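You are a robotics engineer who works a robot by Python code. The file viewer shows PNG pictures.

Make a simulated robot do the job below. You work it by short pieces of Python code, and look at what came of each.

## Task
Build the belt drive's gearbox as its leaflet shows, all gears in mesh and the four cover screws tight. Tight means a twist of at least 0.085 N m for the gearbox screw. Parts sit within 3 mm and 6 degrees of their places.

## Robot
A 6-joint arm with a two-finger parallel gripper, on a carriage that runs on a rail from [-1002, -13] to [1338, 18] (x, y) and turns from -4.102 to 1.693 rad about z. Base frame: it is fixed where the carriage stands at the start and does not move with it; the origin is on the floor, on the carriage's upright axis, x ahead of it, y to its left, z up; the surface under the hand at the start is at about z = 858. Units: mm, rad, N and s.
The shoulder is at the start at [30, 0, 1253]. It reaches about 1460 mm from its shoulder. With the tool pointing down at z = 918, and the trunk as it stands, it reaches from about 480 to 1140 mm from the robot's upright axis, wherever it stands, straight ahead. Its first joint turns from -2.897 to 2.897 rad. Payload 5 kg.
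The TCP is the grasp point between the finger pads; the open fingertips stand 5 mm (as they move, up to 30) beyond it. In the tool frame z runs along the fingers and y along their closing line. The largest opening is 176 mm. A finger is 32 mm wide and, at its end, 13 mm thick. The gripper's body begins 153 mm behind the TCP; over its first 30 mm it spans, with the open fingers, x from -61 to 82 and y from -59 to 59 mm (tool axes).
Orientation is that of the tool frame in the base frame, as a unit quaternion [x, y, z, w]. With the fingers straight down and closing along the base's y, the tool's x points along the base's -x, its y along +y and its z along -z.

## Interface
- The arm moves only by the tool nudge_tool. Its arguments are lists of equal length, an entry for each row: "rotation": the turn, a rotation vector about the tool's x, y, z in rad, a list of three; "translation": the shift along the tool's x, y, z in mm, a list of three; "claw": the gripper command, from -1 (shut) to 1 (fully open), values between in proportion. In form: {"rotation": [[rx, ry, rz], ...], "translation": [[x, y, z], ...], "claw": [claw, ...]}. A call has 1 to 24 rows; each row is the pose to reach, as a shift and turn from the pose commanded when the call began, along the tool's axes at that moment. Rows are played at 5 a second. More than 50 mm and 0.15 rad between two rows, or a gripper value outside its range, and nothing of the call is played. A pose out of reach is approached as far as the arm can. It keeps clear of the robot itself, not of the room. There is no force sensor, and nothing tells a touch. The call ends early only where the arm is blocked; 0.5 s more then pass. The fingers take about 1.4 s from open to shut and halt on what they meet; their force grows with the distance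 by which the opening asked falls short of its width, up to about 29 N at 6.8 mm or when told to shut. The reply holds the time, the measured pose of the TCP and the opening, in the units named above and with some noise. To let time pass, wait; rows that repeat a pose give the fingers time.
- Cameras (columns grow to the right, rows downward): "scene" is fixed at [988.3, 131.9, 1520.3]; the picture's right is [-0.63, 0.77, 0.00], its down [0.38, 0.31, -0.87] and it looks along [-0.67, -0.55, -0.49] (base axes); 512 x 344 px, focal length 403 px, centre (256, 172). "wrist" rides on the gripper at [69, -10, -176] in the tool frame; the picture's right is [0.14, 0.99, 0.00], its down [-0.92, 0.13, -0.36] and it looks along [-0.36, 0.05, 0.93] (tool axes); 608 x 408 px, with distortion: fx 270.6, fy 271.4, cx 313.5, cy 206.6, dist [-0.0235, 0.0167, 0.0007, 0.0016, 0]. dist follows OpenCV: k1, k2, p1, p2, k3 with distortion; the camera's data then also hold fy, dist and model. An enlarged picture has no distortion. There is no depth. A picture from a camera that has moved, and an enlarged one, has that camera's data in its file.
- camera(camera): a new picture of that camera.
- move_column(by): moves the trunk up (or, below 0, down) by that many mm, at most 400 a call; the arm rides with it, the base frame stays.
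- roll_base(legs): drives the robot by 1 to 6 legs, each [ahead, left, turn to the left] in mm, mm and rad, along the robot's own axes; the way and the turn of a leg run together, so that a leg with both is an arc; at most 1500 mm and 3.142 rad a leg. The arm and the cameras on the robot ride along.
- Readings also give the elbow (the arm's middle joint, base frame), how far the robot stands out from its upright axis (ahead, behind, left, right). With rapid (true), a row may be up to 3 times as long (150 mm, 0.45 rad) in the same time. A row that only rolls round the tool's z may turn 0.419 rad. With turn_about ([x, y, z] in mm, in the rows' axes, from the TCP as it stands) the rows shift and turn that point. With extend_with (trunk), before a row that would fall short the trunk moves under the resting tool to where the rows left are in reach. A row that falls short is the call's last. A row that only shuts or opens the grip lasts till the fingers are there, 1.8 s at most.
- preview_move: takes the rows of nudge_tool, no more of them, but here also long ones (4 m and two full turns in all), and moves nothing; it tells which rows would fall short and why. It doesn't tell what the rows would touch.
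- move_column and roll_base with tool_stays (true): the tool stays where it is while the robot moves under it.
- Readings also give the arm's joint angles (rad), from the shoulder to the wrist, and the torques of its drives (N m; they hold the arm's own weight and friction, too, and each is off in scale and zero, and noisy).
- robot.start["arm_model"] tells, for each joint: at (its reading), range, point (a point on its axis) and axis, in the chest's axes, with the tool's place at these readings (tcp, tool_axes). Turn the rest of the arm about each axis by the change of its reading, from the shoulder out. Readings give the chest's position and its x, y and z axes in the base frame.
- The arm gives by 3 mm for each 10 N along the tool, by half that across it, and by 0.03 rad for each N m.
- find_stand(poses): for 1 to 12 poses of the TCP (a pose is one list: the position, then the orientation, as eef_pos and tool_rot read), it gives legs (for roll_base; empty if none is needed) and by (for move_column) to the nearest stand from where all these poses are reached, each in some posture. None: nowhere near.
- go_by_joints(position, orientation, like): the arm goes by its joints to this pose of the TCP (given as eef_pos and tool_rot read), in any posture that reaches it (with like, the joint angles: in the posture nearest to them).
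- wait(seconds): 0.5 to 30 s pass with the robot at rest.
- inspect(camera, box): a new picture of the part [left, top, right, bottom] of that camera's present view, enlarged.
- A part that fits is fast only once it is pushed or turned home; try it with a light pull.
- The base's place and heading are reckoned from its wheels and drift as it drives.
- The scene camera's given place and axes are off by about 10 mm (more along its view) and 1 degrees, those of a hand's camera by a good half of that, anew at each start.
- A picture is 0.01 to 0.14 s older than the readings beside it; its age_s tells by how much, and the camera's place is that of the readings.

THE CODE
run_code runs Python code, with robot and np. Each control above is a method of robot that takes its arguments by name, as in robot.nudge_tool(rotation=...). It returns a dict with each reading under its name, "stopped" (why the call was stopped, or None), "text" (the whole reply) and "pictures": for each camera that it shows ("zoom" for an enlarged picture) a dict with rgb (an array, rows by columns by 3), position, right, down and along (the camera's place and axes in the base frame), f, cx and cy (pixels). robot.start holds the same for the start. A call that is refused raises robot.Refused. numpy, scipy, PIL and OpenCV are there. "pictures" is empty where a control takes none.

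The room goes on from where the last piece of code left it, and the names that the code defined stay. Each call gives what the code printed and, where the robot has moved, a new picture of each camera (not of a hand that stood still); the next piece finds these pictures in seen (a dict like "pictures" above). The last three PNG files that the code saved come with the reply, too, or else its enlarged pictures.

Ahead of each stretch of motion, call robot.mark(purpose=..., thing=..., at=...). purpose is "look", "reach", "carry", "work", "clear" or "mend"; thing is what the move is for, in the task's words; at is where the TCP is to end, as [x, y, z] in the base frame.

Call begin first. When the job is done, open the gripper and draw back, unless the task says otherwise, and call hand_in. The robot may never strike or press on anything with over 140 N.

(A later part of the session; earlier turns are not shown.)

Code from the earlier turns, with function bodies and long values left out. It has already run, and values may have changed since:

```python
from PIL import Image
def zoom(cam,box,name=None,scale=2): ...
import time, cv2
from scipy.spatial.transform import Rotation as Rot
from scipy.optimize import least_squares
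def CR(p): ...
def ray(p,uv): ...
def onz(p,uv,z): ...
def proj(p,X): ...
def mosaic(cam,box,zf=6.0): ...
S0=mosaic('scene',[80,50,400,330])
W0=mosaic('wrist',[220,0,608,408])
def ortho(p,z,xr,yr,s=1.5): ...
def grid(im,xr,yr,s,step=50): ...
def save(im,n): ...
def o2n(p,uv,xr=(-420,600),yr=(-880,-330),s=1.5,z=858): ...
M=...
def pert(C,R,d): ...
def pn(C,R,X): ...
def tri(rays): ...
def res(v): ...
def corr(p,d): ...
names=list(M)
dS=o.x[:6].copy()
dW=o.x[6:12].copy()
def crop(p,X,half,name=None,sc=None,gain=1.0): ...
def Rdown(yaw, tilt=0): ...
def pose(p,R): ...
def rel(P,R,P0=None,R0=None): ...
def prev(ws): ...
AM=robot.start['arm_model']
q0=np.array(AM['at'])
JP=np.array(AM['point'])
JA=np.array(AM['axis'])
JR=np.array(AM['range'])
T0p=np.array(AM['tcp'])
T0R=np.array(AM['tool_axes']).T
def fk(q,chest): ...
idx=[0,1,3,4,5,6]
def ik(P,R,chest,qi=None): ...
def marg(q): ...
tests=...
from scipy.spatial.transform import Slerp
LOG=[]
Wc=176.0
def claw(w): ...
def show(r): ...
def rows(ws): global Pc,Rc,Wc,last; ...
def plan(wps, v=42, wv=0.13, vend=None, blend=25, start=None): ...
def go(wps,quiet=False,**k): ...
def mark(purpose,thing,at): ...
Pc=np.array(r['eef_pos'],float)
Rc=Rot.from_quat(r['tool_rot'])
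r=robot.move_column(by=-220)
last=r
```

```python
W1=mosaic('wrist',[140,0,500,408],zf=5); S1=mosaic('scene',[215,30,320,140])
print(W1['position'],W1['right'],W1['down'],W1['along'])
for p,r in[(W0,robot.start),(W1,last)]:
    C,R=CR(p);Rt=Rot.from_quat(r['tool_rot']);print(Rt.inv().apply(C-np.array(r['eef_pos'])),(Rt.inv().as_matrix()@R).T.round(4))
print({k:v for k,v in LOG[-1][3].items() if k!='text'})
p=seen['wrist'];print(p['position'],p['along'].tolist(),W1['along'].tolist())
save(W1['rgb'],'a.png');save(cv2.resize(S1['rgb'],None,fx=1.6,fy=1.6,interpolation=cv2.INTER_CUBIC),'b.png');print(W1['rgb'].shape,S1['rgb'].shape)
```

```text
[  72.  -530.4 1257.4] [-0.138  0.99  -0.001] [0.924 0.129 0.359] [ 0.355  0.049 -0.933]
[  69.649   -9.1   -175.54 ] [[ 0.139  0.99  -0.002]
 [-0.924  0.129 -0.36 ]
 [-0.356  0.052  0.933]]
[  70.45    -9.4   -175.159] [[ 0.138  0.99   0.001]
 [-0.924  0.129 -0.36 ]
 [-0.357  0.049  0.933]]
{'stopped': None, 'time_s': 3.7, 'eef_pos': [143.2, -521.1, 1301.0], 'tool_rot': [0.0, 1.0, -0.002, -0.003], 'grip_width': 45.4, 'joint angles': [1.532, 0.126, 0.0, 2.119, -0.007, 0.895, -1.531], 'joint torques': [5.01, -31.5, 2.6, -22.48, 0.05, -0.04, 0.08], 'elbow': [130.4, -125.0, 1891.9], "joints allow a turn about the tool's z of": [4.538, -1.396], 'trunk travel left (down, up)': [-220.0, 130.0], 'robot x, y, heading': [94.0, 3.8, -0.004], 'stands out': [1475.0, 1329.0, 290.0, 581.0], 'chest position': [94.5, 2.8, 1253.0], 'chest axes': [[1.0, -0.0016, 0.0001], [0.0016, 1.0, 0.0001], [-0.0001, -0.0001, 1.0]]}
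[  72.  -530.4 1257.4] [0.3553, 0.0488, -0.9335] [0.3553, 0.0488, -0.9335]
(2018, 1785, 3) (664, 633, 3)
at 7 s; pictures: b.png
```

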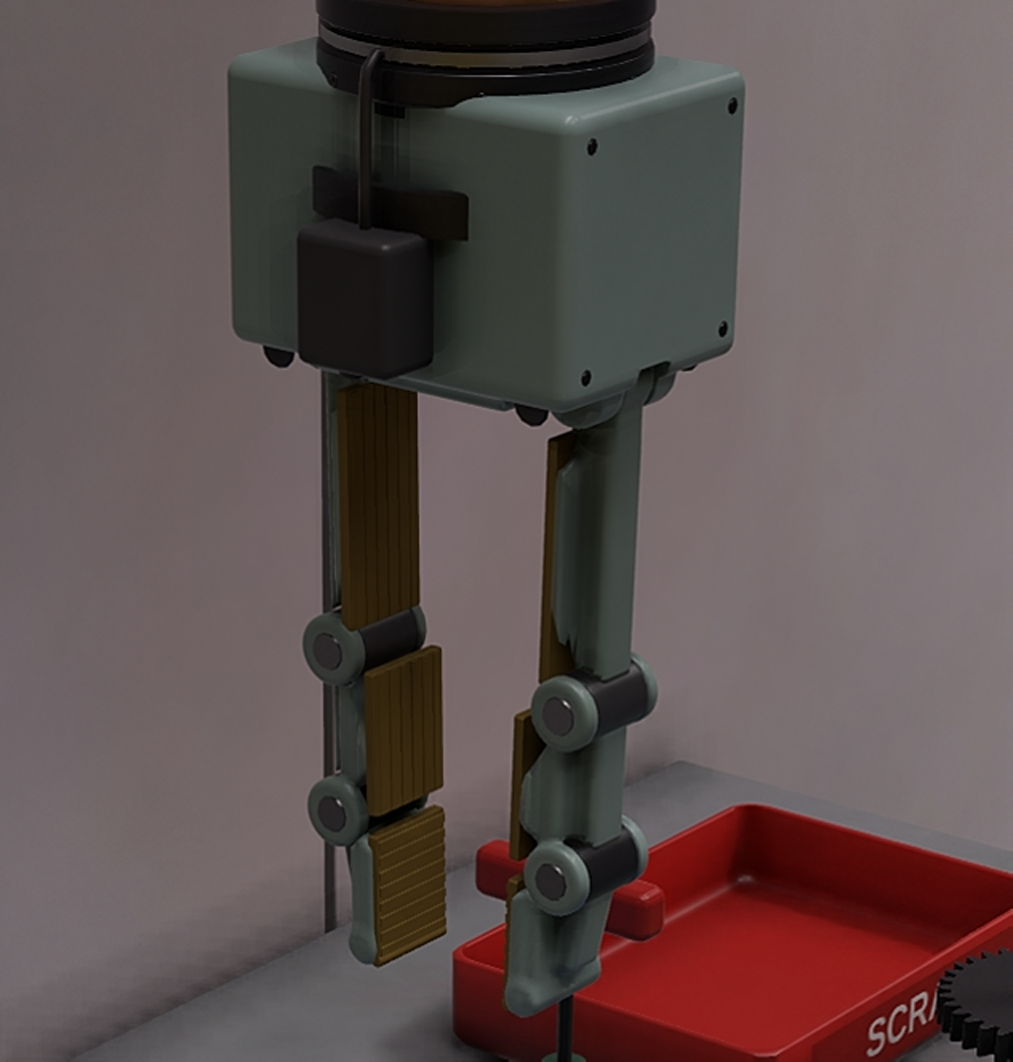

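View /workdir/runs/start0/a.png

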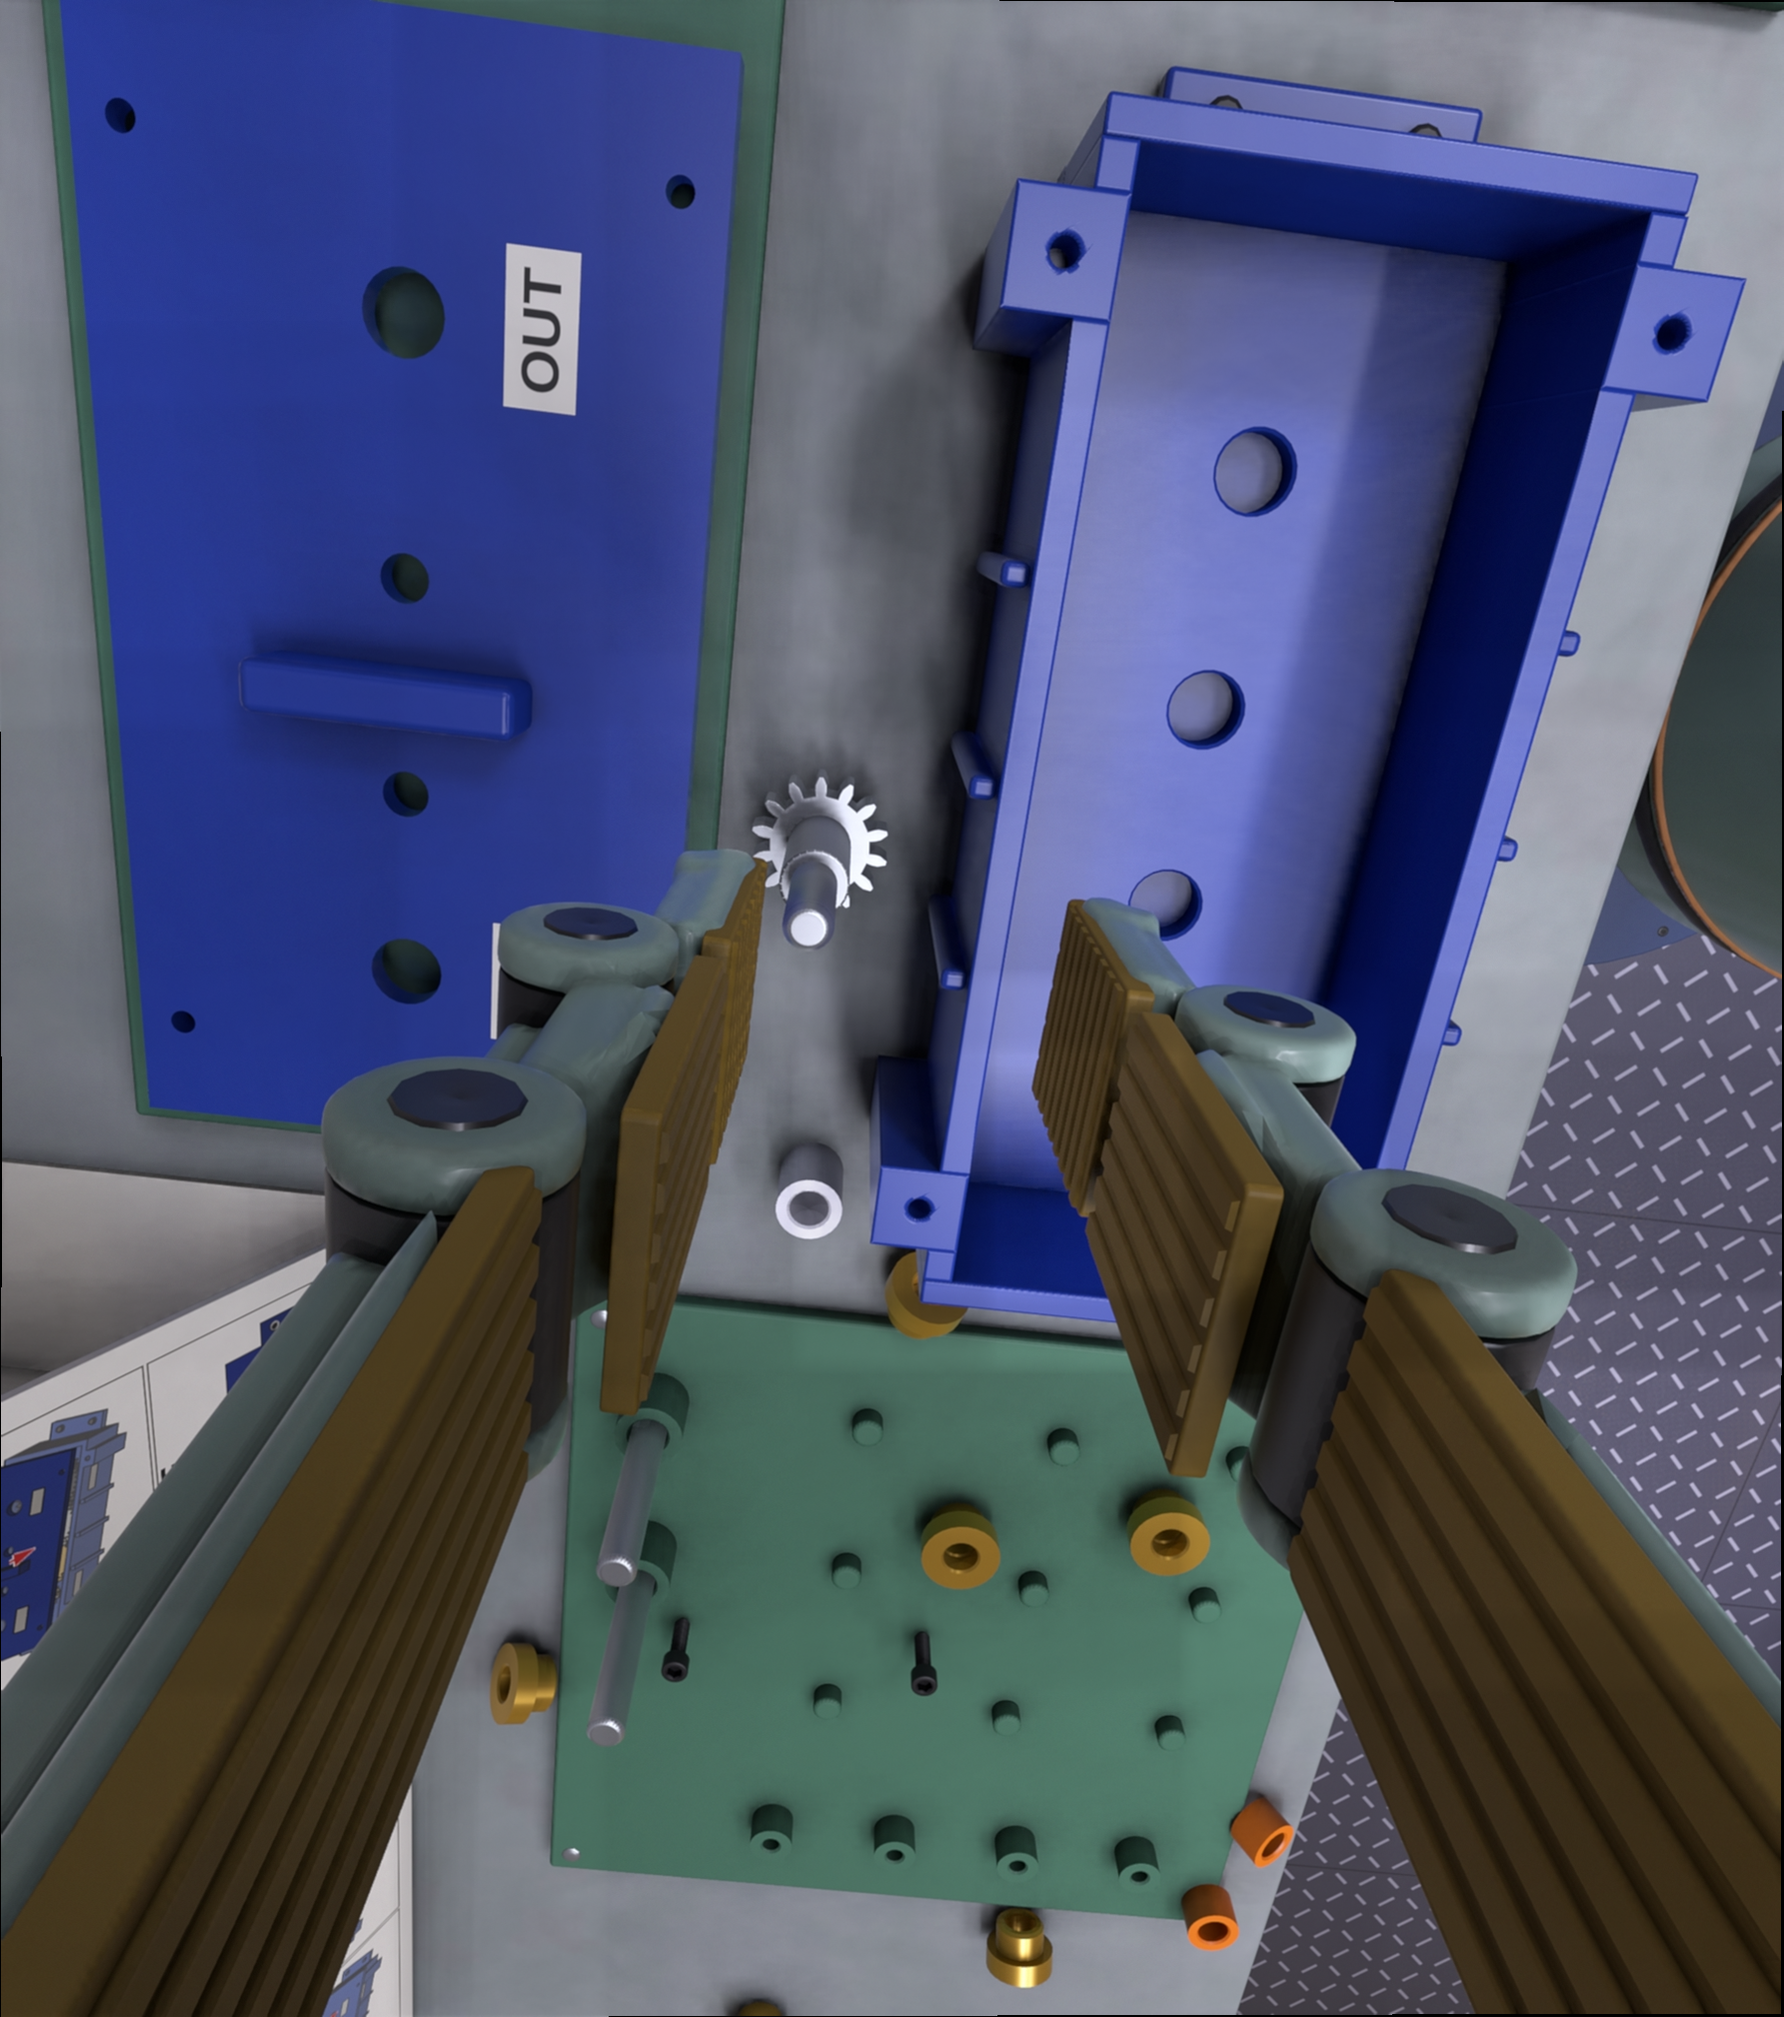

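```python
Pc=np.array([140,-520,1080.]);Rc=Rdown(0)
mark('reach','first bushing',[397,-378,975])
r=go([([397,-378,975],Rdown(0),46)])
W2=mosaic('wrist',[0,0,480,408],zf=4); S2=mosaic('scene',[190,60,300,260])
C,R=CR(W2);Rt=Rot.from_quat(r['tool_rot']);print(C,Rt.inv().apply(C-np.array(r['eef_pos'])),(Rt.inv().as_matrix()@R).T.round(4))
def saves(im,n,mx=1500):
    s=min(1,mx/max(im.shape[:2])); save(cv2.resize(im,None,fx=s,fy=s,interpolation=cv2.INTER_AREA),n); return s
print(saves(W2['rgb'],'a.png'),saves(S2['rgb'],'b.png'))
```

```text
t 9.5 pos [ 398.1 -378.4  976. ] err [ 1.1 -0.4  1. ] roterr [-0.002  0.004 -0.002] w 45.4 chest [94.7, 0.9, 1034.0] stop None
   q [0.941, 0.175, 0.0, 2.344, -0.007, 0.625, -0.935] tq [5.02, -30.35, 3.11, -18.93, 0.0, -0.01, 0.12]
[ 329.5 -387.1 1153.2] [  69.29    -9.192 -176.906] [[ 0.141  0.99   0.   ]
 [-0.923  0.132 -0.362]
 [-0.359  0.051  0.932]]
0.7841087297438578 1
at 10 s; pictures: scene, wrist, a.png, b.png
```

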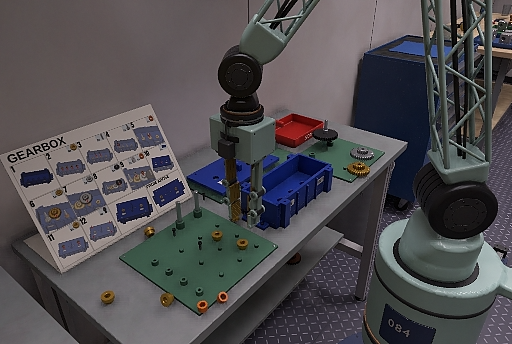

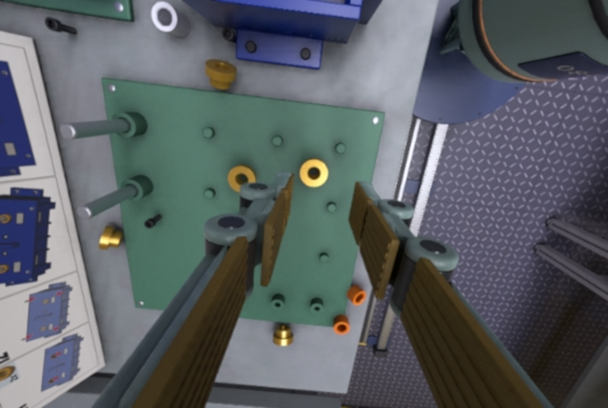

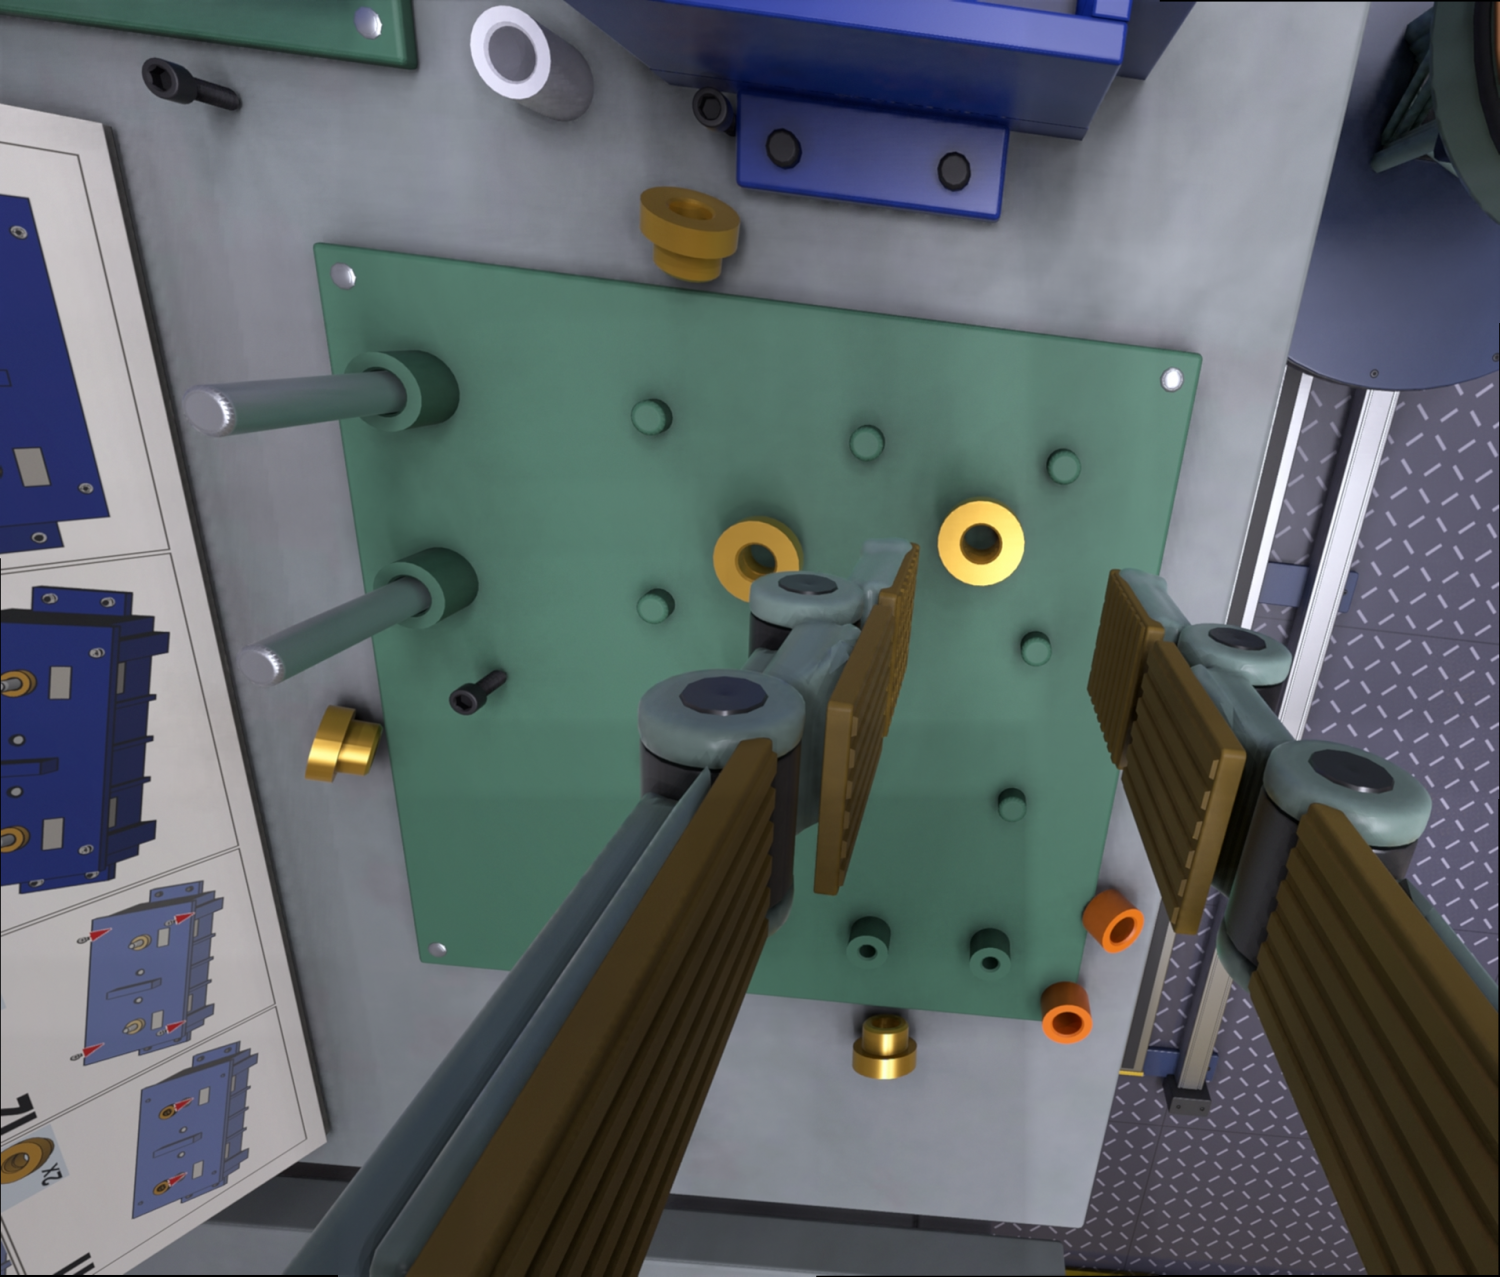

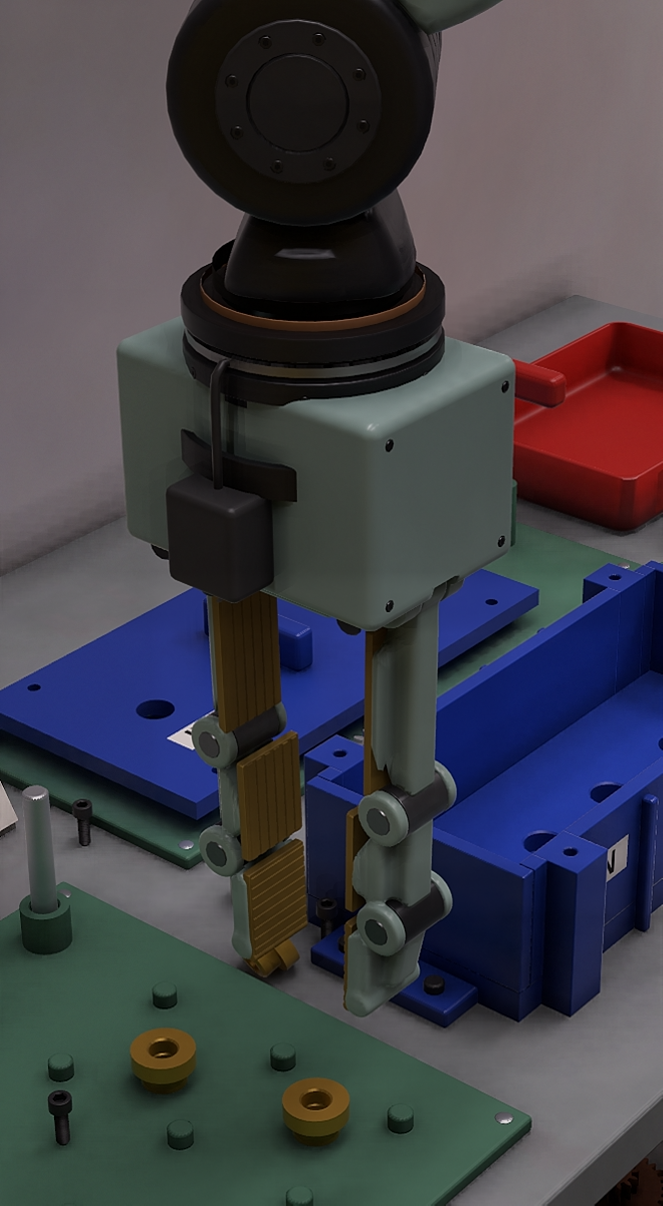

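```python
from scipy.ndimage import map_coordinates,gaussian_filter
from scipy.sparse import lil_matrix
def px2n(p,uv,s=1.0): return np.array([((uv[0]+0.5)/s-p['cx'])/p['f'],((uv[1]+0.5)/s-p['cy'])/p['f']])
VIEWS={'S0':S0,'W0':W0,'W1':W1,'W2':W2}
OBS={}  # (view,feature)->(normalised xy, sigma in rad)
for n in names:
    OBS['S0',n]=(o2n(S0,M[n][0]),0.0005);OBS['W0',n]=(o2n(W0,M[n][1]),0.001)
Sx=corr(S0,dS)
for n,uv in dict(k1=(599,441),k2=(600,569),k3=(601,698),k4=(602,826),osp1=(539,915),rvB=(1166,919),rvC=(501,265),ax2=(1112,66),fb1=(1304,588),fb2=(1305,715),scr4=(1349,517),rv3=(1333,299)).items():
    OBS['S0',n]=(o2n(Sx,uv,(250,800),(-700,-250),2.5),0.0005)
OBS['S0','l3']=(o2n(S0,(648,671)),0.0005);OBS['S0','l4']=(o2n(S0,(1033,664)),0.0005)
for n,uv in dict(cs2=(120,115),cs4=(681,191),cOUT=(404,312),cA2=(405,578),cA1=(406,794),cIN=(406,971),cs1=(183,1022),l2=(1065,251),l4=(1672,333),l1=(919,1208),h4=(1256,471),h3=(1206,709),h2=(1166,905),ins=(809,928),ssp=(809,1209),b1=(961,1558),b2=(1170,1544),ax1=(617,1571),ax2=(605,1733),scr3=(675,1669),scr2=(924,1684),rvC=(571,1855),k1=(771,1845),k2=(895,1855),k3=(1018,1867),k4=(1140,1877),osp1=(1214,1932)).items():
    OBS['W1',n]=(px2n(W1,uv),0.001)
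for n,uv in dict(ssp=(510,52),scr1=(161,76),scr4=(709,106),fb1=(783,148),fb2=(954,172),rvA=(343,276),rvB=(1172,379),rvC=(437,949),rv3=(368,22),b2=(981,542),b1=(756,561),ax1=(206,410),ax2=(261,665),scr3=(463,701),k3=(867,949),k4=(990,962),osp1=(1068,1023)).items():
    OBS['W2',n]=(px2n(W2,uv,0.7841087),0.0012)
OBS['W0','cA2']=(o2n(W0,(716,355)),0.001);OBS['W0','h1']=(o2n(W0,(548,704)),0.001);OBS['W0','rvA']=(o2n(W0,(372,453)),0.001)
GROUP={'cover':['cs1','cs2','cs3','cs4','cIN','cOUT','cA1','cA2'],'lug':['l1','l2','l3','l4'],'floor':['h1','h2','h3','h4'],'k':['k1','k2','k3','k4'],'b':['b1','b2'],'rv':['rvA','rvB','rvC','rv1','rv2','rv3'],'fb':['fb1','fb2']}
FEAT={}
dV={};SIG={'W0':(4,0.004)}
def campose(vn,dS_=None,dW_=None,dv=None):
    p=VIEWS[vn];C,R=CR(p)
    U,_,Vt=np.linalg.svd(R);R=U@Vt
    if vn[0]=='S': return pert(C,R,dS if dS_ is None else dS_)
    C,R=pert(C,R,dW if dW_ is None else dW_)
    return pert(C,R,dV.get(vn,np.zeros(6)) if dv is None else dv)
def V(vn):
    C,R=campose(vn);q=dict(VIEWS[vn]);q.update(position=C,right=R[:,0],down=R[:,1],along=R[:,2]);return q
EXTRA=[]
def BA(sp=0.1,sr=0.0002,verbose=True):
    global dS,dW
    fs=sorted({k[1] for k in OBS});vs=sorted({k[0] for k in OBS if k[0][0]=='W'})
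    for f in fs:
        if f not in FEAT:
            rs=[(campose(v)[0],campose(v)[1]@np.r_[OBS[v,g][0],1]) for v,g in OBS if g==f]
            if len(rs)>1: FEAT[f]=tri(rs)
            else:
                gz=[FEAT[m][2] for g in GROUP.values() if f in g for m in g if m in FEAT];z=np.mean(gz) if gz else 880
                FEAT[f]=rs[0][0]+rs[0][1]*(z-rs[0][0][2])/rs[0][1][2]
    fi={f:i for i,f in enumerate(fs)};allv=sorted({k[0] for k in OBS})
    byv={v:([fi[k[1]] for k in OBS if k[0]==v],np.array([OBS[k][0] for k in OBS if k[0]==v]),np.array([OBS[k][1] for k in OBS if k[0]==v]),[k for k in OBS if k[0]==v]) for v in allv}
    gi=[[fi[m] for m in g if m in fi] for g in GROUP.values()];gi=[g for g in gi if len(g)>1]
    nv=len(vs);X0=np.array([FEAT[f] for f in fs])
    def res(x):
        X=x[12+6*nv:].reshape(-1,3);out=[]
        for v in allv:
            I,ob,sg,_=byv[v];dv=x[12+6*vs.index(v):18+6*vs.index(v)] if v in vs else None
            out.append(((pn(*campose(v,x[:6],x[6:12],dv),X[I])-ob)/sg[:,None]).ravel())
        for i,v in enumerate(vs):
            a,b=SIG.get(v,(sp,sr));out+= [x[12+6*i:15+6*i]/a,x[15+6*i:18+6*i]/b]
        out+=[x[:3]/12,x[3:6]/0.015,x[6:9]/4,x[9:12]/0.008,(X-X0).ravel()/300]
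        for g in gi: out.append((X[g,2]-X[g,2].mean())/0.1)
        for e in EXTRA: out.append(e(x,X,fi))
        return np.concatenate(out)
    x0=np.r_[dS,dW,np.concatenate([dV.get(v,np.zeros(6)) for v in vs]),X0.ravel()]
    o=least_squares(res,x0,loss='soft_l1',x_scale='jac',max_nfev=40)
    dS=o.x[:6].copy();dW=o.x[6:12].copy()
    for i,v in enumerate(vs): dV[v]=o.x[12+6*i:18+6*i].copy()
    for f,X in zip(fs,o.x[12+6*nv:].reshape(-1,3)): FEAT[f]=X.copy()
    cov=np.linalg.pinv(o.jac.T@o.jac);sd=np.sqrt(np.diag(cov))
    if verbose:
        print('cost',o.cost,'n',len(o.fun)-len(x0));print('dS',dS[:3],dS[3:]*1000,'sd',sd[:3],sd[3:6]*1000);print('dW',dW[:3],dW[3:]*1000,'sd',sd[6:9],sd[9:12]*1000)
        for v in vs: print(v,dV[v][:3],dV[v][3:]*1000)
        i=0
        for v in allv:
            for k in byv[v][3]:
                if np.abs(o.fun[i:i+2]).max()>2: print('big',k,o.fun[i:i+2])
                i+=2
    return o
o=BA()
for f in sorted(FEAT): print(f,FEAT[f])
```

```text
cost 18.607115624557142 n 248
dS [ 10.415 -14.813 -13.983] [-6.079  4.34  -1.305] sd [4.336 4.629 4.362] [1.469 1.642 1.524]
dW [-0.916 -0.372  1.468] [-1.89  -2.374  8.193] sd [4.048 3.943 4.306] [1.125 1.861 1.654]
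W0 [-0.135 -0.13  -0.068] [ 3.306 -3.402  0.462]
W1 [ 0.003  0.023 -0.024] [-0.037  0.011 -0.053]
W2 [-0.003 -0.023  0.025] [ 0.029 -0.006  0.056]
ax1 [ 372.491 -565.521  947.973]
ax2 [ 437.913 -564.653  947.594]
b1 [ 412.069 -451.456  884.272]
b2 [ 396.157 -379.05   884.273]
cA1 [ 162.158 -647.829  888.015]
cA2 [ 104.656 -648.489  888.013]
cIN [ 214.641 -647.369  888.02 ]
cOUT [  42.095 -648.946  888.019]
cs1 [ 239.284 -713.072  888.01 ]
cs2 [   9.151 -715.404  888.011]
cs3 [ 237.953 -580.889  888.027]
cs4 [   7.522 -583.457  888.021]
fb1 [ 290.336 -451.046  871.562]
fb2 [ 289.912 -400.956  871.566]
h1 [ 221.15  -426.908  874.742]
h2 [ 169.59  -427.538  874.737]
h3 [ 112.041 -428.394  874.737]
h4 [  49.486 -429.035  874.75 ]
hold [-128.488 -505.68   883.944]
ins [ 161.85  -531.839  967.261]
k1 [ 572.58  -502.608  878.052]
k2 [ 571.932 -452.61   878.05 ]
k3 [ 571.382 -402.385  878.057]
k4 [ 571.032 -352.154  878.072]
l1 [ 246.436 -492.854  936.946]
l2 [  16.513 -495.563  936.948]
l3 [ 244.899 -360.495  936.947]
l4 [  14.807 -363.584  936.948]
osp1 [ 596.582 -315.932  880.224]
rv1 [-112.117 -736.557  866.184]
rv2 [-113.767 -574.636  866.176]
rv3 [ 273.738 -570.38   866.181]
rvA [ 342.278 -586.632  866.174]
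rvB [ 338.69  -324.067  866.187]
rvC [ 604.901 -583.607  866.202]
scr1 [ 296.85 -618.15  881.89]
scr2 [ 467.456 -456.75   889.865]
scr3 [ 473.202 -548.145  889.545]
scr4 [ 284.325 -469.335  882.131]
sg [-259.885 -376.58   892.537]
ssp [ 279.375 -521.266  885.386]
at 10 s; pictures: none, as the robot has not moved
```

```python
def basis(n):
    n=np.array(n,float);n/=np.linalg.norm(n);a=np.cross([0,1,0],n) if abs(n[1])<0.9 else np.cross([1,0,0],n);a/=np.linalg.norm(a);return a,np.cross(n,a),n
def patch(p,X,half,n=(0,0,1),res=0.08):
    a,b,n=basis(n);g=np.arange(-half,half+res/2,res);A,B=np.meshgrid(g,g)
    uv=(proj(p,np.asarray(X)+A[...,None]*a+B[...,None]*b)-0.5).astype(np.float32)
    return cv2.remap(p['rgb'],uv[...,0],uv[...,1],cv2.INTER_CUBIC),g
def fitc(p,X,r,n=(0,0,1),w=1.5,dr=0.6,arc=None,fixr=False,gam=0.6,pol=0):
    X=np.array(X,float);res=max(0.04,(r+w+dr)/110);half=r+w+dr+1.0
    im,g=patch(p,X,half,n,res);a,b,n=basis(n)
    pix=np.linalg.norm(X-p['position'])/p['f']
    F=(im/255.)**gam;sg=max(0.8,0.7*pix/res)
    gx=np.stack([gaussian_filter(F[...,c],sg,order=(0,1)) for c in range(3)],-1);gy=np.stack([gaussian_filter(F[...,c],sg,order=(1,0)) for c in range(3)],-1)
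    th=np.linspace(0,2*np.pi,72,endpoint=False)
    if arc is not None:
        td=np.degrees(th);th=th[np.any([((td-a0)%360)<=((a1-a0)%360) for a0,a1 in arc],0)]
    c,s=np.cos(th),np.sin(th)
    def G(x,y,near=False):
        I=(y-g[0])/res;J=(x-g[0])/res
        if near:
            I=np.clip(np.rint(I).astype(int),0,len(g)-1);J=np.clip(np.rint(J).astype(int),0,len(g)-1)
            d=gx[I,J]*c[:,None]+gy[I,J]*s[:,None]
        else:
            d=np.stack([map_coordinates(gx[...,k],[I,J],order=1)*c+map_coordinates(gy[...,k],[I,J],order=1)*s for k in range(3)],-1)
        return np.linalg.norm(d,axis=-1) if pol==0 else np.maximum(pol*d.sum(-1),0)
    st=max(pix*0.6,w/14,0.06);o=np.arange(-w,w+1e-6,st) if w>0 else np.array([0.]);OX,OY=np.meshgrid(o,o);best=(-1,)
    for rr in ([r] if fixr else np.arange(r-dr,r+dr+1e-6,st)):
        sc=np.sqrt(G(OX[...,None]+rr*c,OY[...,None]+rr*s,True)).mean(-1);k=np.unravel_index(sc.argmax(),sc.shape)
        if sc[k]>best[0]: best=(sc[k],OX[k],OY[k],rr)
    v=np.array(best[1:])
    for win in(max(2*pix,1.5*st,0.2),max(1.3*pix,0.15)):
        t=np.linspace(-win,win,31)[:,None];gg=G(v[0]+(v[2]+t)*c,v[1]+(v[2]+t)*s);k=gg.argmax(0);ok=(k>0)&(k<30)&(gg.max(0)>0.2*np.median(gg.max(0)))
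        if ok.sum()<8: break
        rr=v[2]+t[k,0];ex=(v[0]+rr*c)[ok];ey=(v[1]+rr*s)[ok]
        f=lambda u:np.hypot(ex-u[0],ey-u[1])-(r if fixr else u[2])
        v=least_squares(f,v,loss='soft_l1',f_scale=pix*0.3).x
    if fixr: v[2]=r
    try: rms=np.sqrt(np.mean(f(v)**2))
    except Exception: rms=9
    sc=200/len(g);vis=cv2.resize(im,(200,200),interpolation=cv2.INTER_CUBIC)
    for t_ in th[::2]: cv2.circle(vis,(int(((v[0]+v[2]*np.cos(t_)-g[0])/res+0.5)*sc*16-8),int(((v[1]+v[2]*np.sin(t_)-g[0])/res+0.5)*sc*16-8)),12,(255,0,0),-1,cv2.LINE_AA,4)
    Xc=X+v[0]*a+v[1]*b;q=proj(p,Xc)
    return dict(X=Xc,r=v[2],rms=rms,ok=ok.mean(),vis=vis,n=np.array([(q[0]-p['cx'])/p['f'],(q[1]-p['cy'])/p['f']]),pix=pix)
def sheet(items,name,nc=7):
    ims=[]
    for lab,im in items:
        im=im.copy();cv2.putText(im,lab,(2,12),0,0.42,(255,255,0),1,cv2.LINE_AA);ims.append(im)
    while len(ims)%nc and len(ims)>nc: ims.append(np.zeros_like(ims[0]))
    save(np.vstack([np.hstack(ims[i:i+nc]) for i in range(0,len(ims),nc)]),name)
RAD=dict(cs1=3.3,cs2=3.3,cs3=3.3,cs4=3.3,cIN=10,cOUT=10,cA1=6,cA2=6,l1=3.2,l2=3.2,l3=3.2,l4=3.2,h1=10,h2=10,h3=10,h4=10,b1=14,b2=14,k1=3.3,k2=3.3,k3=3.3,k4=3.3,ssp=10,osp1=10,fb1=5,fb2=5,hold=6.3,sg=5.5)
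FITS={}
for vn in['S0','W0','W1','W2']:
    it=[]
    for (v,f) in list(OBS):
        if v==vn and f in RAD:
            R_=fitc(V(vn),FEAT[f],RAD[f],w=1.0,dr=0.8);FITS[v,f]=R_;it.append((f"{v} {f} r{R_['r']:.2f} e{R_['rms']:.2f} {R_['ok']:.1f}",R_['vis']))
    if vn=='S0': sheet(it,'a.png')
    elif vn=='W0': sheet(it,'b.png')
    elif vn=='W1': keep=it
    else: sheet(keep+it,'c.png')
```

```text
at 10 s; pictures: a.png, b.png, c.png
```

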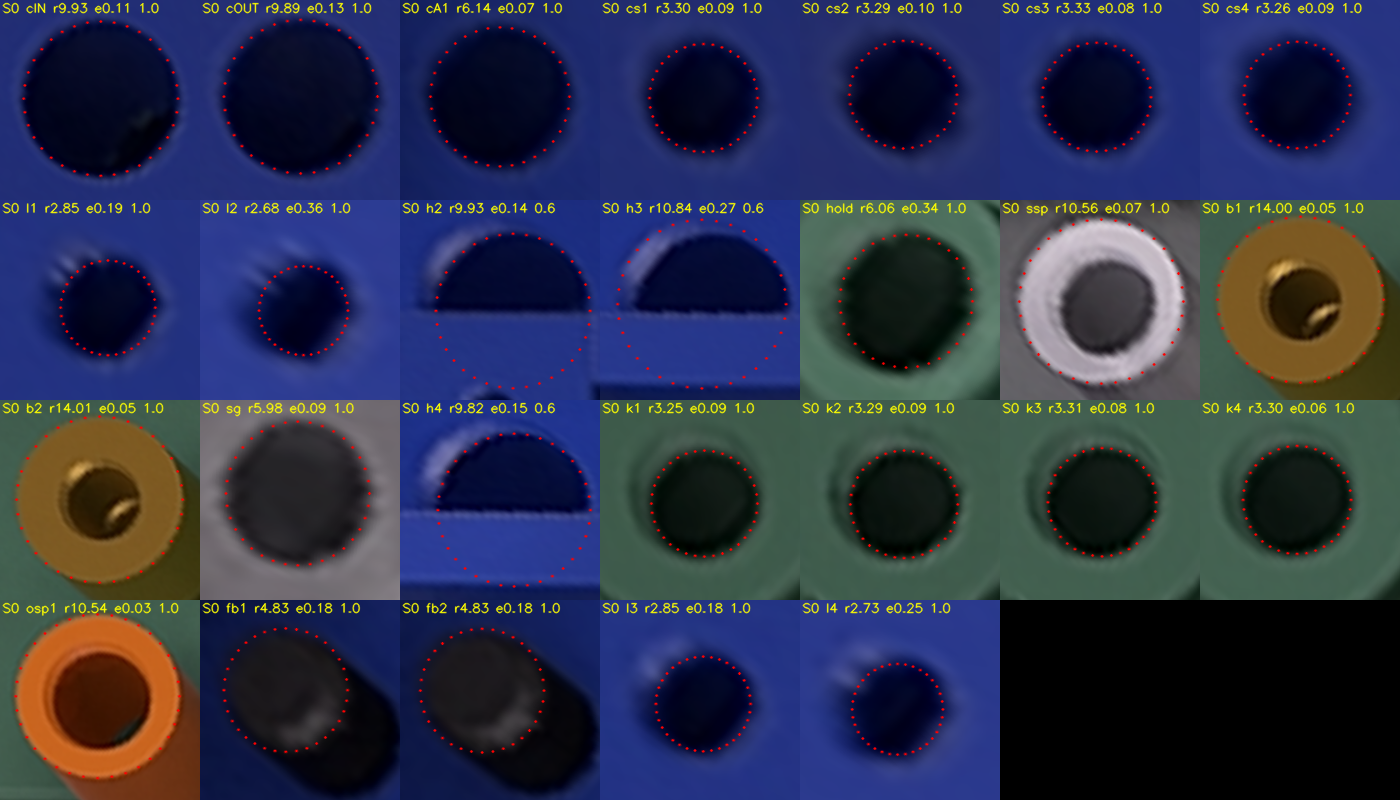

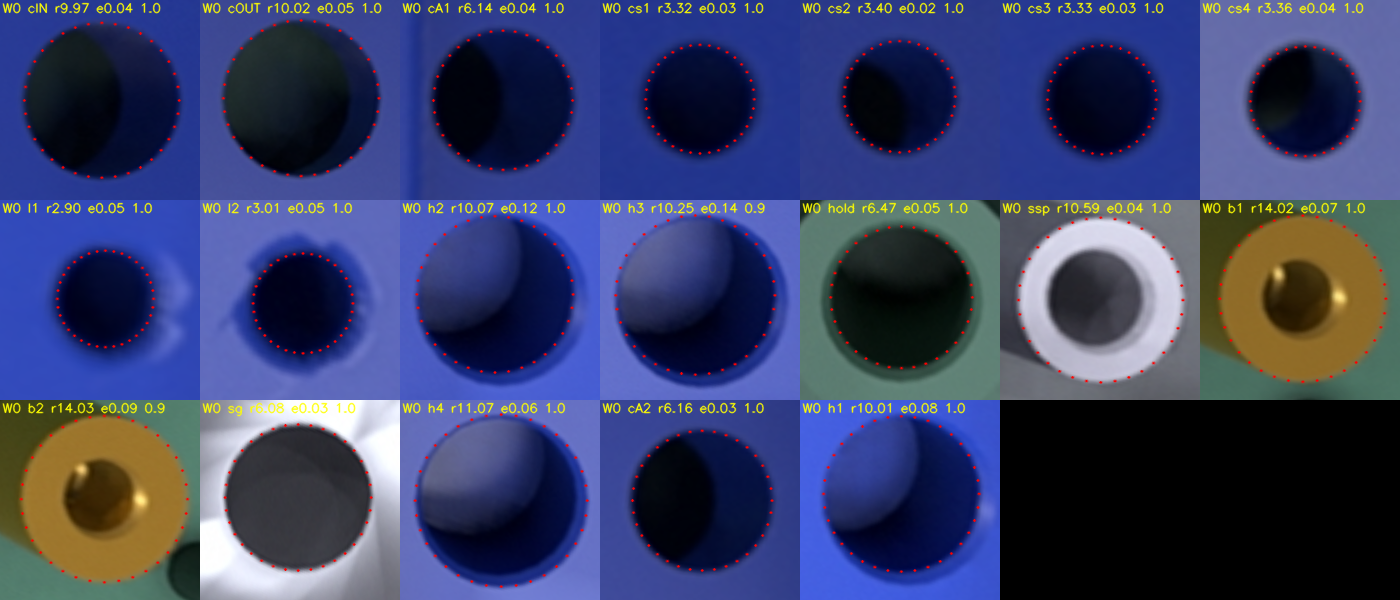

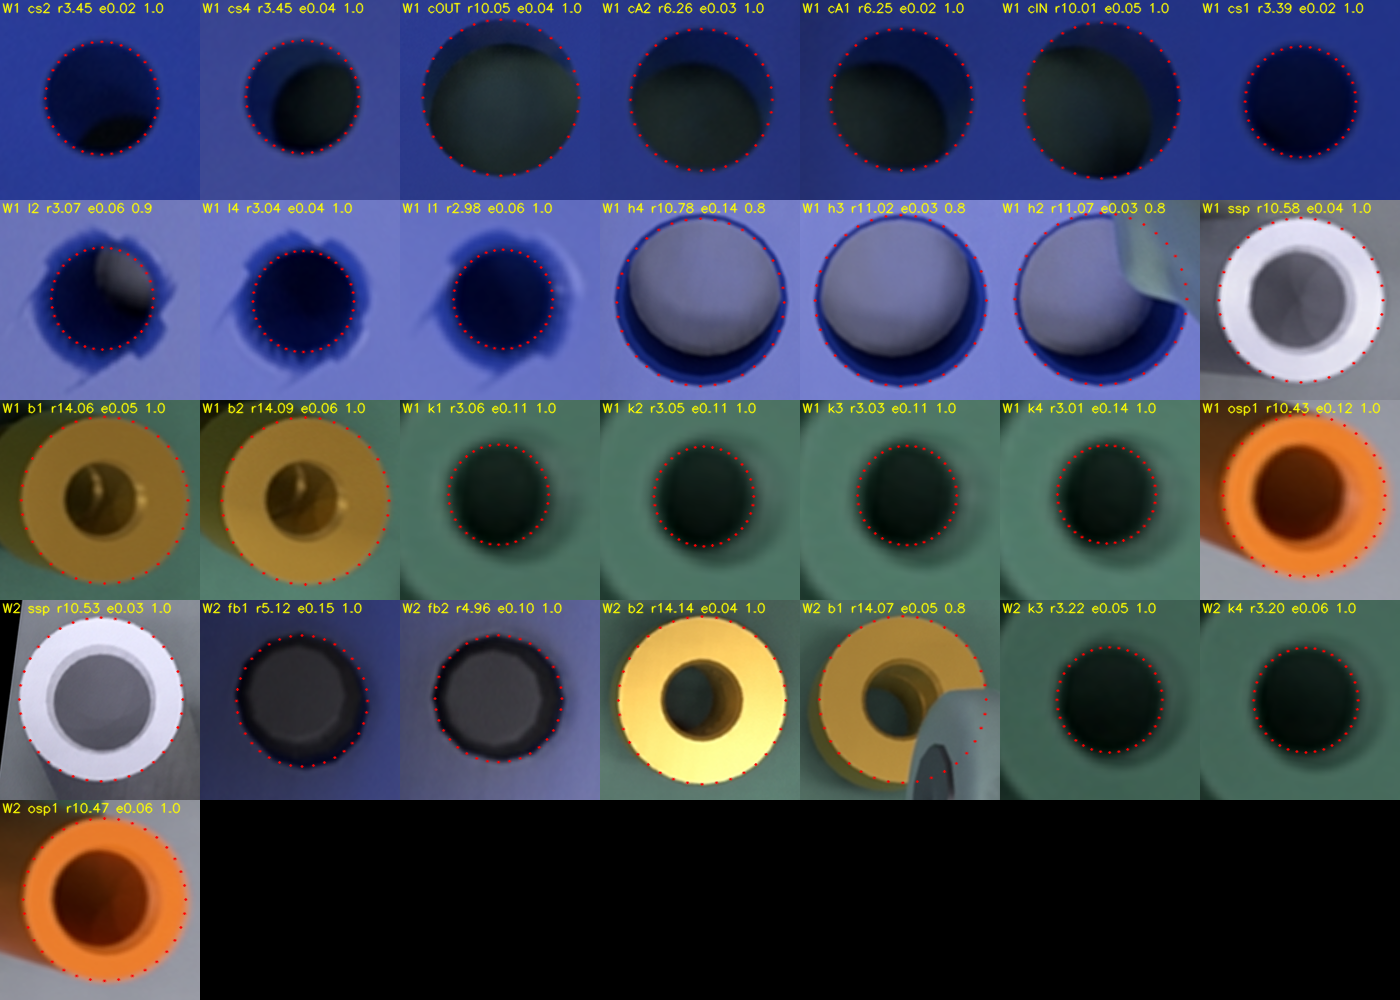

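```python
for (v,f),R_ in FITS.items():
    if f[0]=='h' and f!='hold': continue
    if f[:2]=='fb': OBS[v,f]=(R_['n'],0.001);continue
    sg=0.00012 if v[0]=='S' else 0.0002
    if f[0] in'lk' or f=='hold': sg*=2.5
    OBS[v,f]=(R_['n'],sg)
it=[]
for v,fs,arc in[('W1',['h3','h4'],None),('W1',['h2'],[(20,290)]),('W0',['h1','h2','h3','h4'],None)]:
    for f in fs:
        R_=fitc(V(v),FEAT[f]+(0 if f!='h1' else np.array([0.8,0,0])),11.05,w=0.7,fixr=True,arc=arc);OBS[v,f]=(R_['n'],0.00025);it.append((v+f,R_['vis']))
for f in['h2','h3','h4']: OBS['S0',f]=(OBS['S0',f][0],0.002)
# nominal mount from readings
def nomfit():
    ts=[];Rs_=[]
    for C,R,P,q in MOUNTS:
        Rt=Rot.from_quat(q);ts.append(Rt.inv().apply(C-P));Rs_.append(Rot.from_matrix(Rt.inv().as_matrix()@R))
    return np.mean(ts,0),Rot.concatenate(Rs_).mean().as_matrix(),np.std(ts,0)
MOUNTS=[(*CR(W0),np.array(robot.start['eef_pos']),robot.start['tool_rot']),(*CR(W1),np.array([142.1,-521.0,1082.1]),[0,1,0,-0.001]),(*CR(W2),np.array(last['eef_pos']),last['tool_rot'])]
Nt,NR,_=nomfit();Nt=np.array([69.3,-9.6,-175.9])
def toolpose_rep(p):
    C,R=CR(p);U,_,Vt=np.linalg.svd(R);R=U@Vt;Rt=R@NR.T;return C-Rt@Nt,Rt
def toolpose(vn,dv=None,dW_=None):
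    C,R=campose(vn,None,dW_,dv);Cm,Rm=pert(Nt,NR,dW if dW_ is None else dW_);Rt=R@Rm.T;return C-Rt@Cm,Rt
def TV(p):  # wrist picture with its camera given in the tool frame
    C,R=pert(Nt,NR,dW);q=dict(p);q.update(position=C,right=R[:,0],down=R[:,1],along=R[:,2]);return q
VIEWS['S1']=S1;VIEWS['S2']=S2
def STV(sv,wv): # scene picture with its camera in the tool frame
    C,R=campose(sv);P,Rt=toolpose(wv);q=dict(VIEWS[sv]);R=Rt.T@R;q.update(position=Rt.T@(C-P),right=R[:,0],down=R[:,1],along=R[:,2]);return q
o=BA()
def rr(p,uv,s=1): return p['position'],CR(p)[1]@np.r_[px2n(p,uv,s),1]
def onx(r,x): return r[0]+r[1]*(x-r[0][0])/r[1][0]
for x in(20,22,24):
    print(x,[onx(rr(TV(W1),uv),x) for uv in[(591,922),(1270,1009),(458,1099),(1451,1218)]])
    print(x,[onx(rr(STV('S1','W1'),uv,1.6),-x) for uv in[(333,806),(550,881),(327,650),(558,715)]])
    print(x,[onx(rr(STV('S2','W2'),uv),-x) for uv in[(217,850),(378,929),(209,741),(382,819)]])
print([onx(rr(TV(W1),uv),x) for uv,x in[((1071,903),16),((1033,1092),-16),((766,862),16)]])
print([onx(rr(STV('S1','W1'),uv,1.6),x) for uv,x in[((379,966),-16),((446,932),16)]])
sheet(it,'a.png')
```

```text
cost 25.813807943506017 n 248
dS [ 10.439 -14.054 -11.59 ] [-5.273  4.038 -1.25 ] sd [4.081 4.388 4.125] [0.868 0.936 0.814]
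dW [-0.716 -0.297  1.442] [-2.148 -3.125  6.981] sd [3.987 3.919 4.285] [0.781 1.002 1.137]
W0 [-0.854 -0.431  0.371] [ 1.904 -2.202 -0.129]
W1 [ 0.012  0.09  -0.124] [-0.171  0.075 -0.407]
W2 [-0.012 -0.09   0.126] [ 0.159 -0.071  0.455]
20 [array([ 20.   , -35.606, -26.318]), array([ 20.   ,  45.123, -26.764]), array([ 20.   , -36.942, -76.088]), array([ 20.   ,  46.276, -76.16 ])]
20 [array([-20.   , -31.007, -29.961]), array([-20.   ,  49.441, -27.809]), array([-20.   , -32.953, -77.5  ]), array([-20.   ,  50.8  , -77.708])]
20 [array([-20.   , -30.616, -30.888]), array([-20.   ,  50.802, -30.759]), array([-20.   , -32.477, -79.969]), array([-20.   ,  52.731, -80.398])]
22 [array([ 22.   , -34.571, -32.37 ]), array([ 22.   ,  42.86 , -32.797]), array([ 22.   , -35.852, -80.106]), array([ 22.   ,  43.966, -80.175])]
22 [array([-22.   , -29.317, -31.007]), array([-22.   ,  50.936, -28.86 ]), array([-22.   , -31.257, -78.43 ]), array([-22.   ,  52.292, -78.638])]
22 [array([-22.   , -28.666, -32.779]), array([-22.   ,  52.463, -32.65 ]), array([-22.   , -30.521, -81.686]), array([-22.   ,  54.385, -82.113])]
24 [array([ 24.   , -33.536, -38.421]), array([ 24.   ,  40.597, -38.83 ]), array([ 24.   , -34.763, -84.124]), array([ 24.   ,  41.656, -84.19 ])]
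24 [array([-24.   , -27.627, -32.053]), array([-24.   ,  52.43 , -29.912]), array([-24.   , -29.562, -79.36 ]), array([-24.   ,  53.783, -79.567])]
24 [array([-24.   , -26.717, -34.669]), array([-24.   ,  54.124, -34.541]), array([-24.   , -28.565, -83.402]), array([-24.   ,  56.039, -83.828])]
[array([16.   , 29.532, 24.949]), array([-16.   ,  29.159,  23.687]), array([ 16.   , -18.271,  25.879])]
[array([-16.   , -16.685,  18.718]), array([ 16.   , -16.566,  18.397])]
at 10 s; pictures: a.png
```

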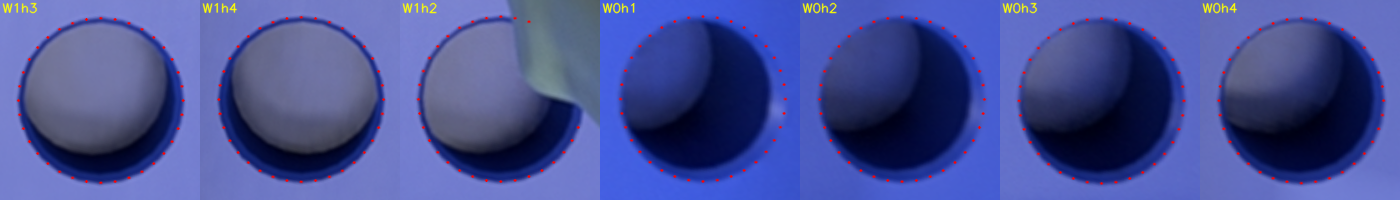

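```python
TOBS=[];it=[]
for wv,sv,clk,s in[('W1',None,[(591,922),(1270,1009),(458,1099),(1451,1218)],1),('W1','S1',[(333,806),(550,881),(327,650),(558,715)],1.6),('W2','S2',[(217,850),(378,929),(209,741),(382,819)],1)]:
    p=TV(VIEWS[wv]) if sv is None else STV(sv,wv);sx=1 if sv is None else -1
    for k,uv in enumerate(clk):
        R_=fitc(p,onx(rr(p,uv,s),21*sx),6.5,n=(1,0,0),w=1.2,dr=1.0);it.append((f"{sv} {R_['r']:.2f} {R_['rms']:.2f}",R_['vis']))
        TOBS.append((wv,sv,'tc%d'%(k//2),np.array([sx,(-1,1)[k%2],1]),R_['n'],0.0008 if sv is None else 0.0003))
sheet(it,'a.png',4)
def cropuv(p,uv,half,sc):
    im=np.array(Image.fromarray(p['rgb']).crop((uv[0]-half,uv[1]-half,uv[0]+half,uv[1]+half)));return cv2.resize(im,None,fx=sc,fy=sc,interpolation=cv2.INTER_CUBIC)
save(np.vstack([np.hstack([cropuv(W1,(1071,903),30,8),cropuv(W1,(1033,1092),30,8),cropuv(W1,(766,862),30,8)]),np.hstack([cropuv(S1,(237,604),20,12),cropuv(S1,(279,582),20,12),cropuv(S1,(318,625),20,12)])]),'b.png')
pw=robot.start['pictures']['wrist']
save(np.hstack([cropuv(pw,(180,195),40,8),cropuv(pw,(465,228),40,8)]),'c.png')
```

```text
at 10 s; pictures: a.png, b.png, c.png
```

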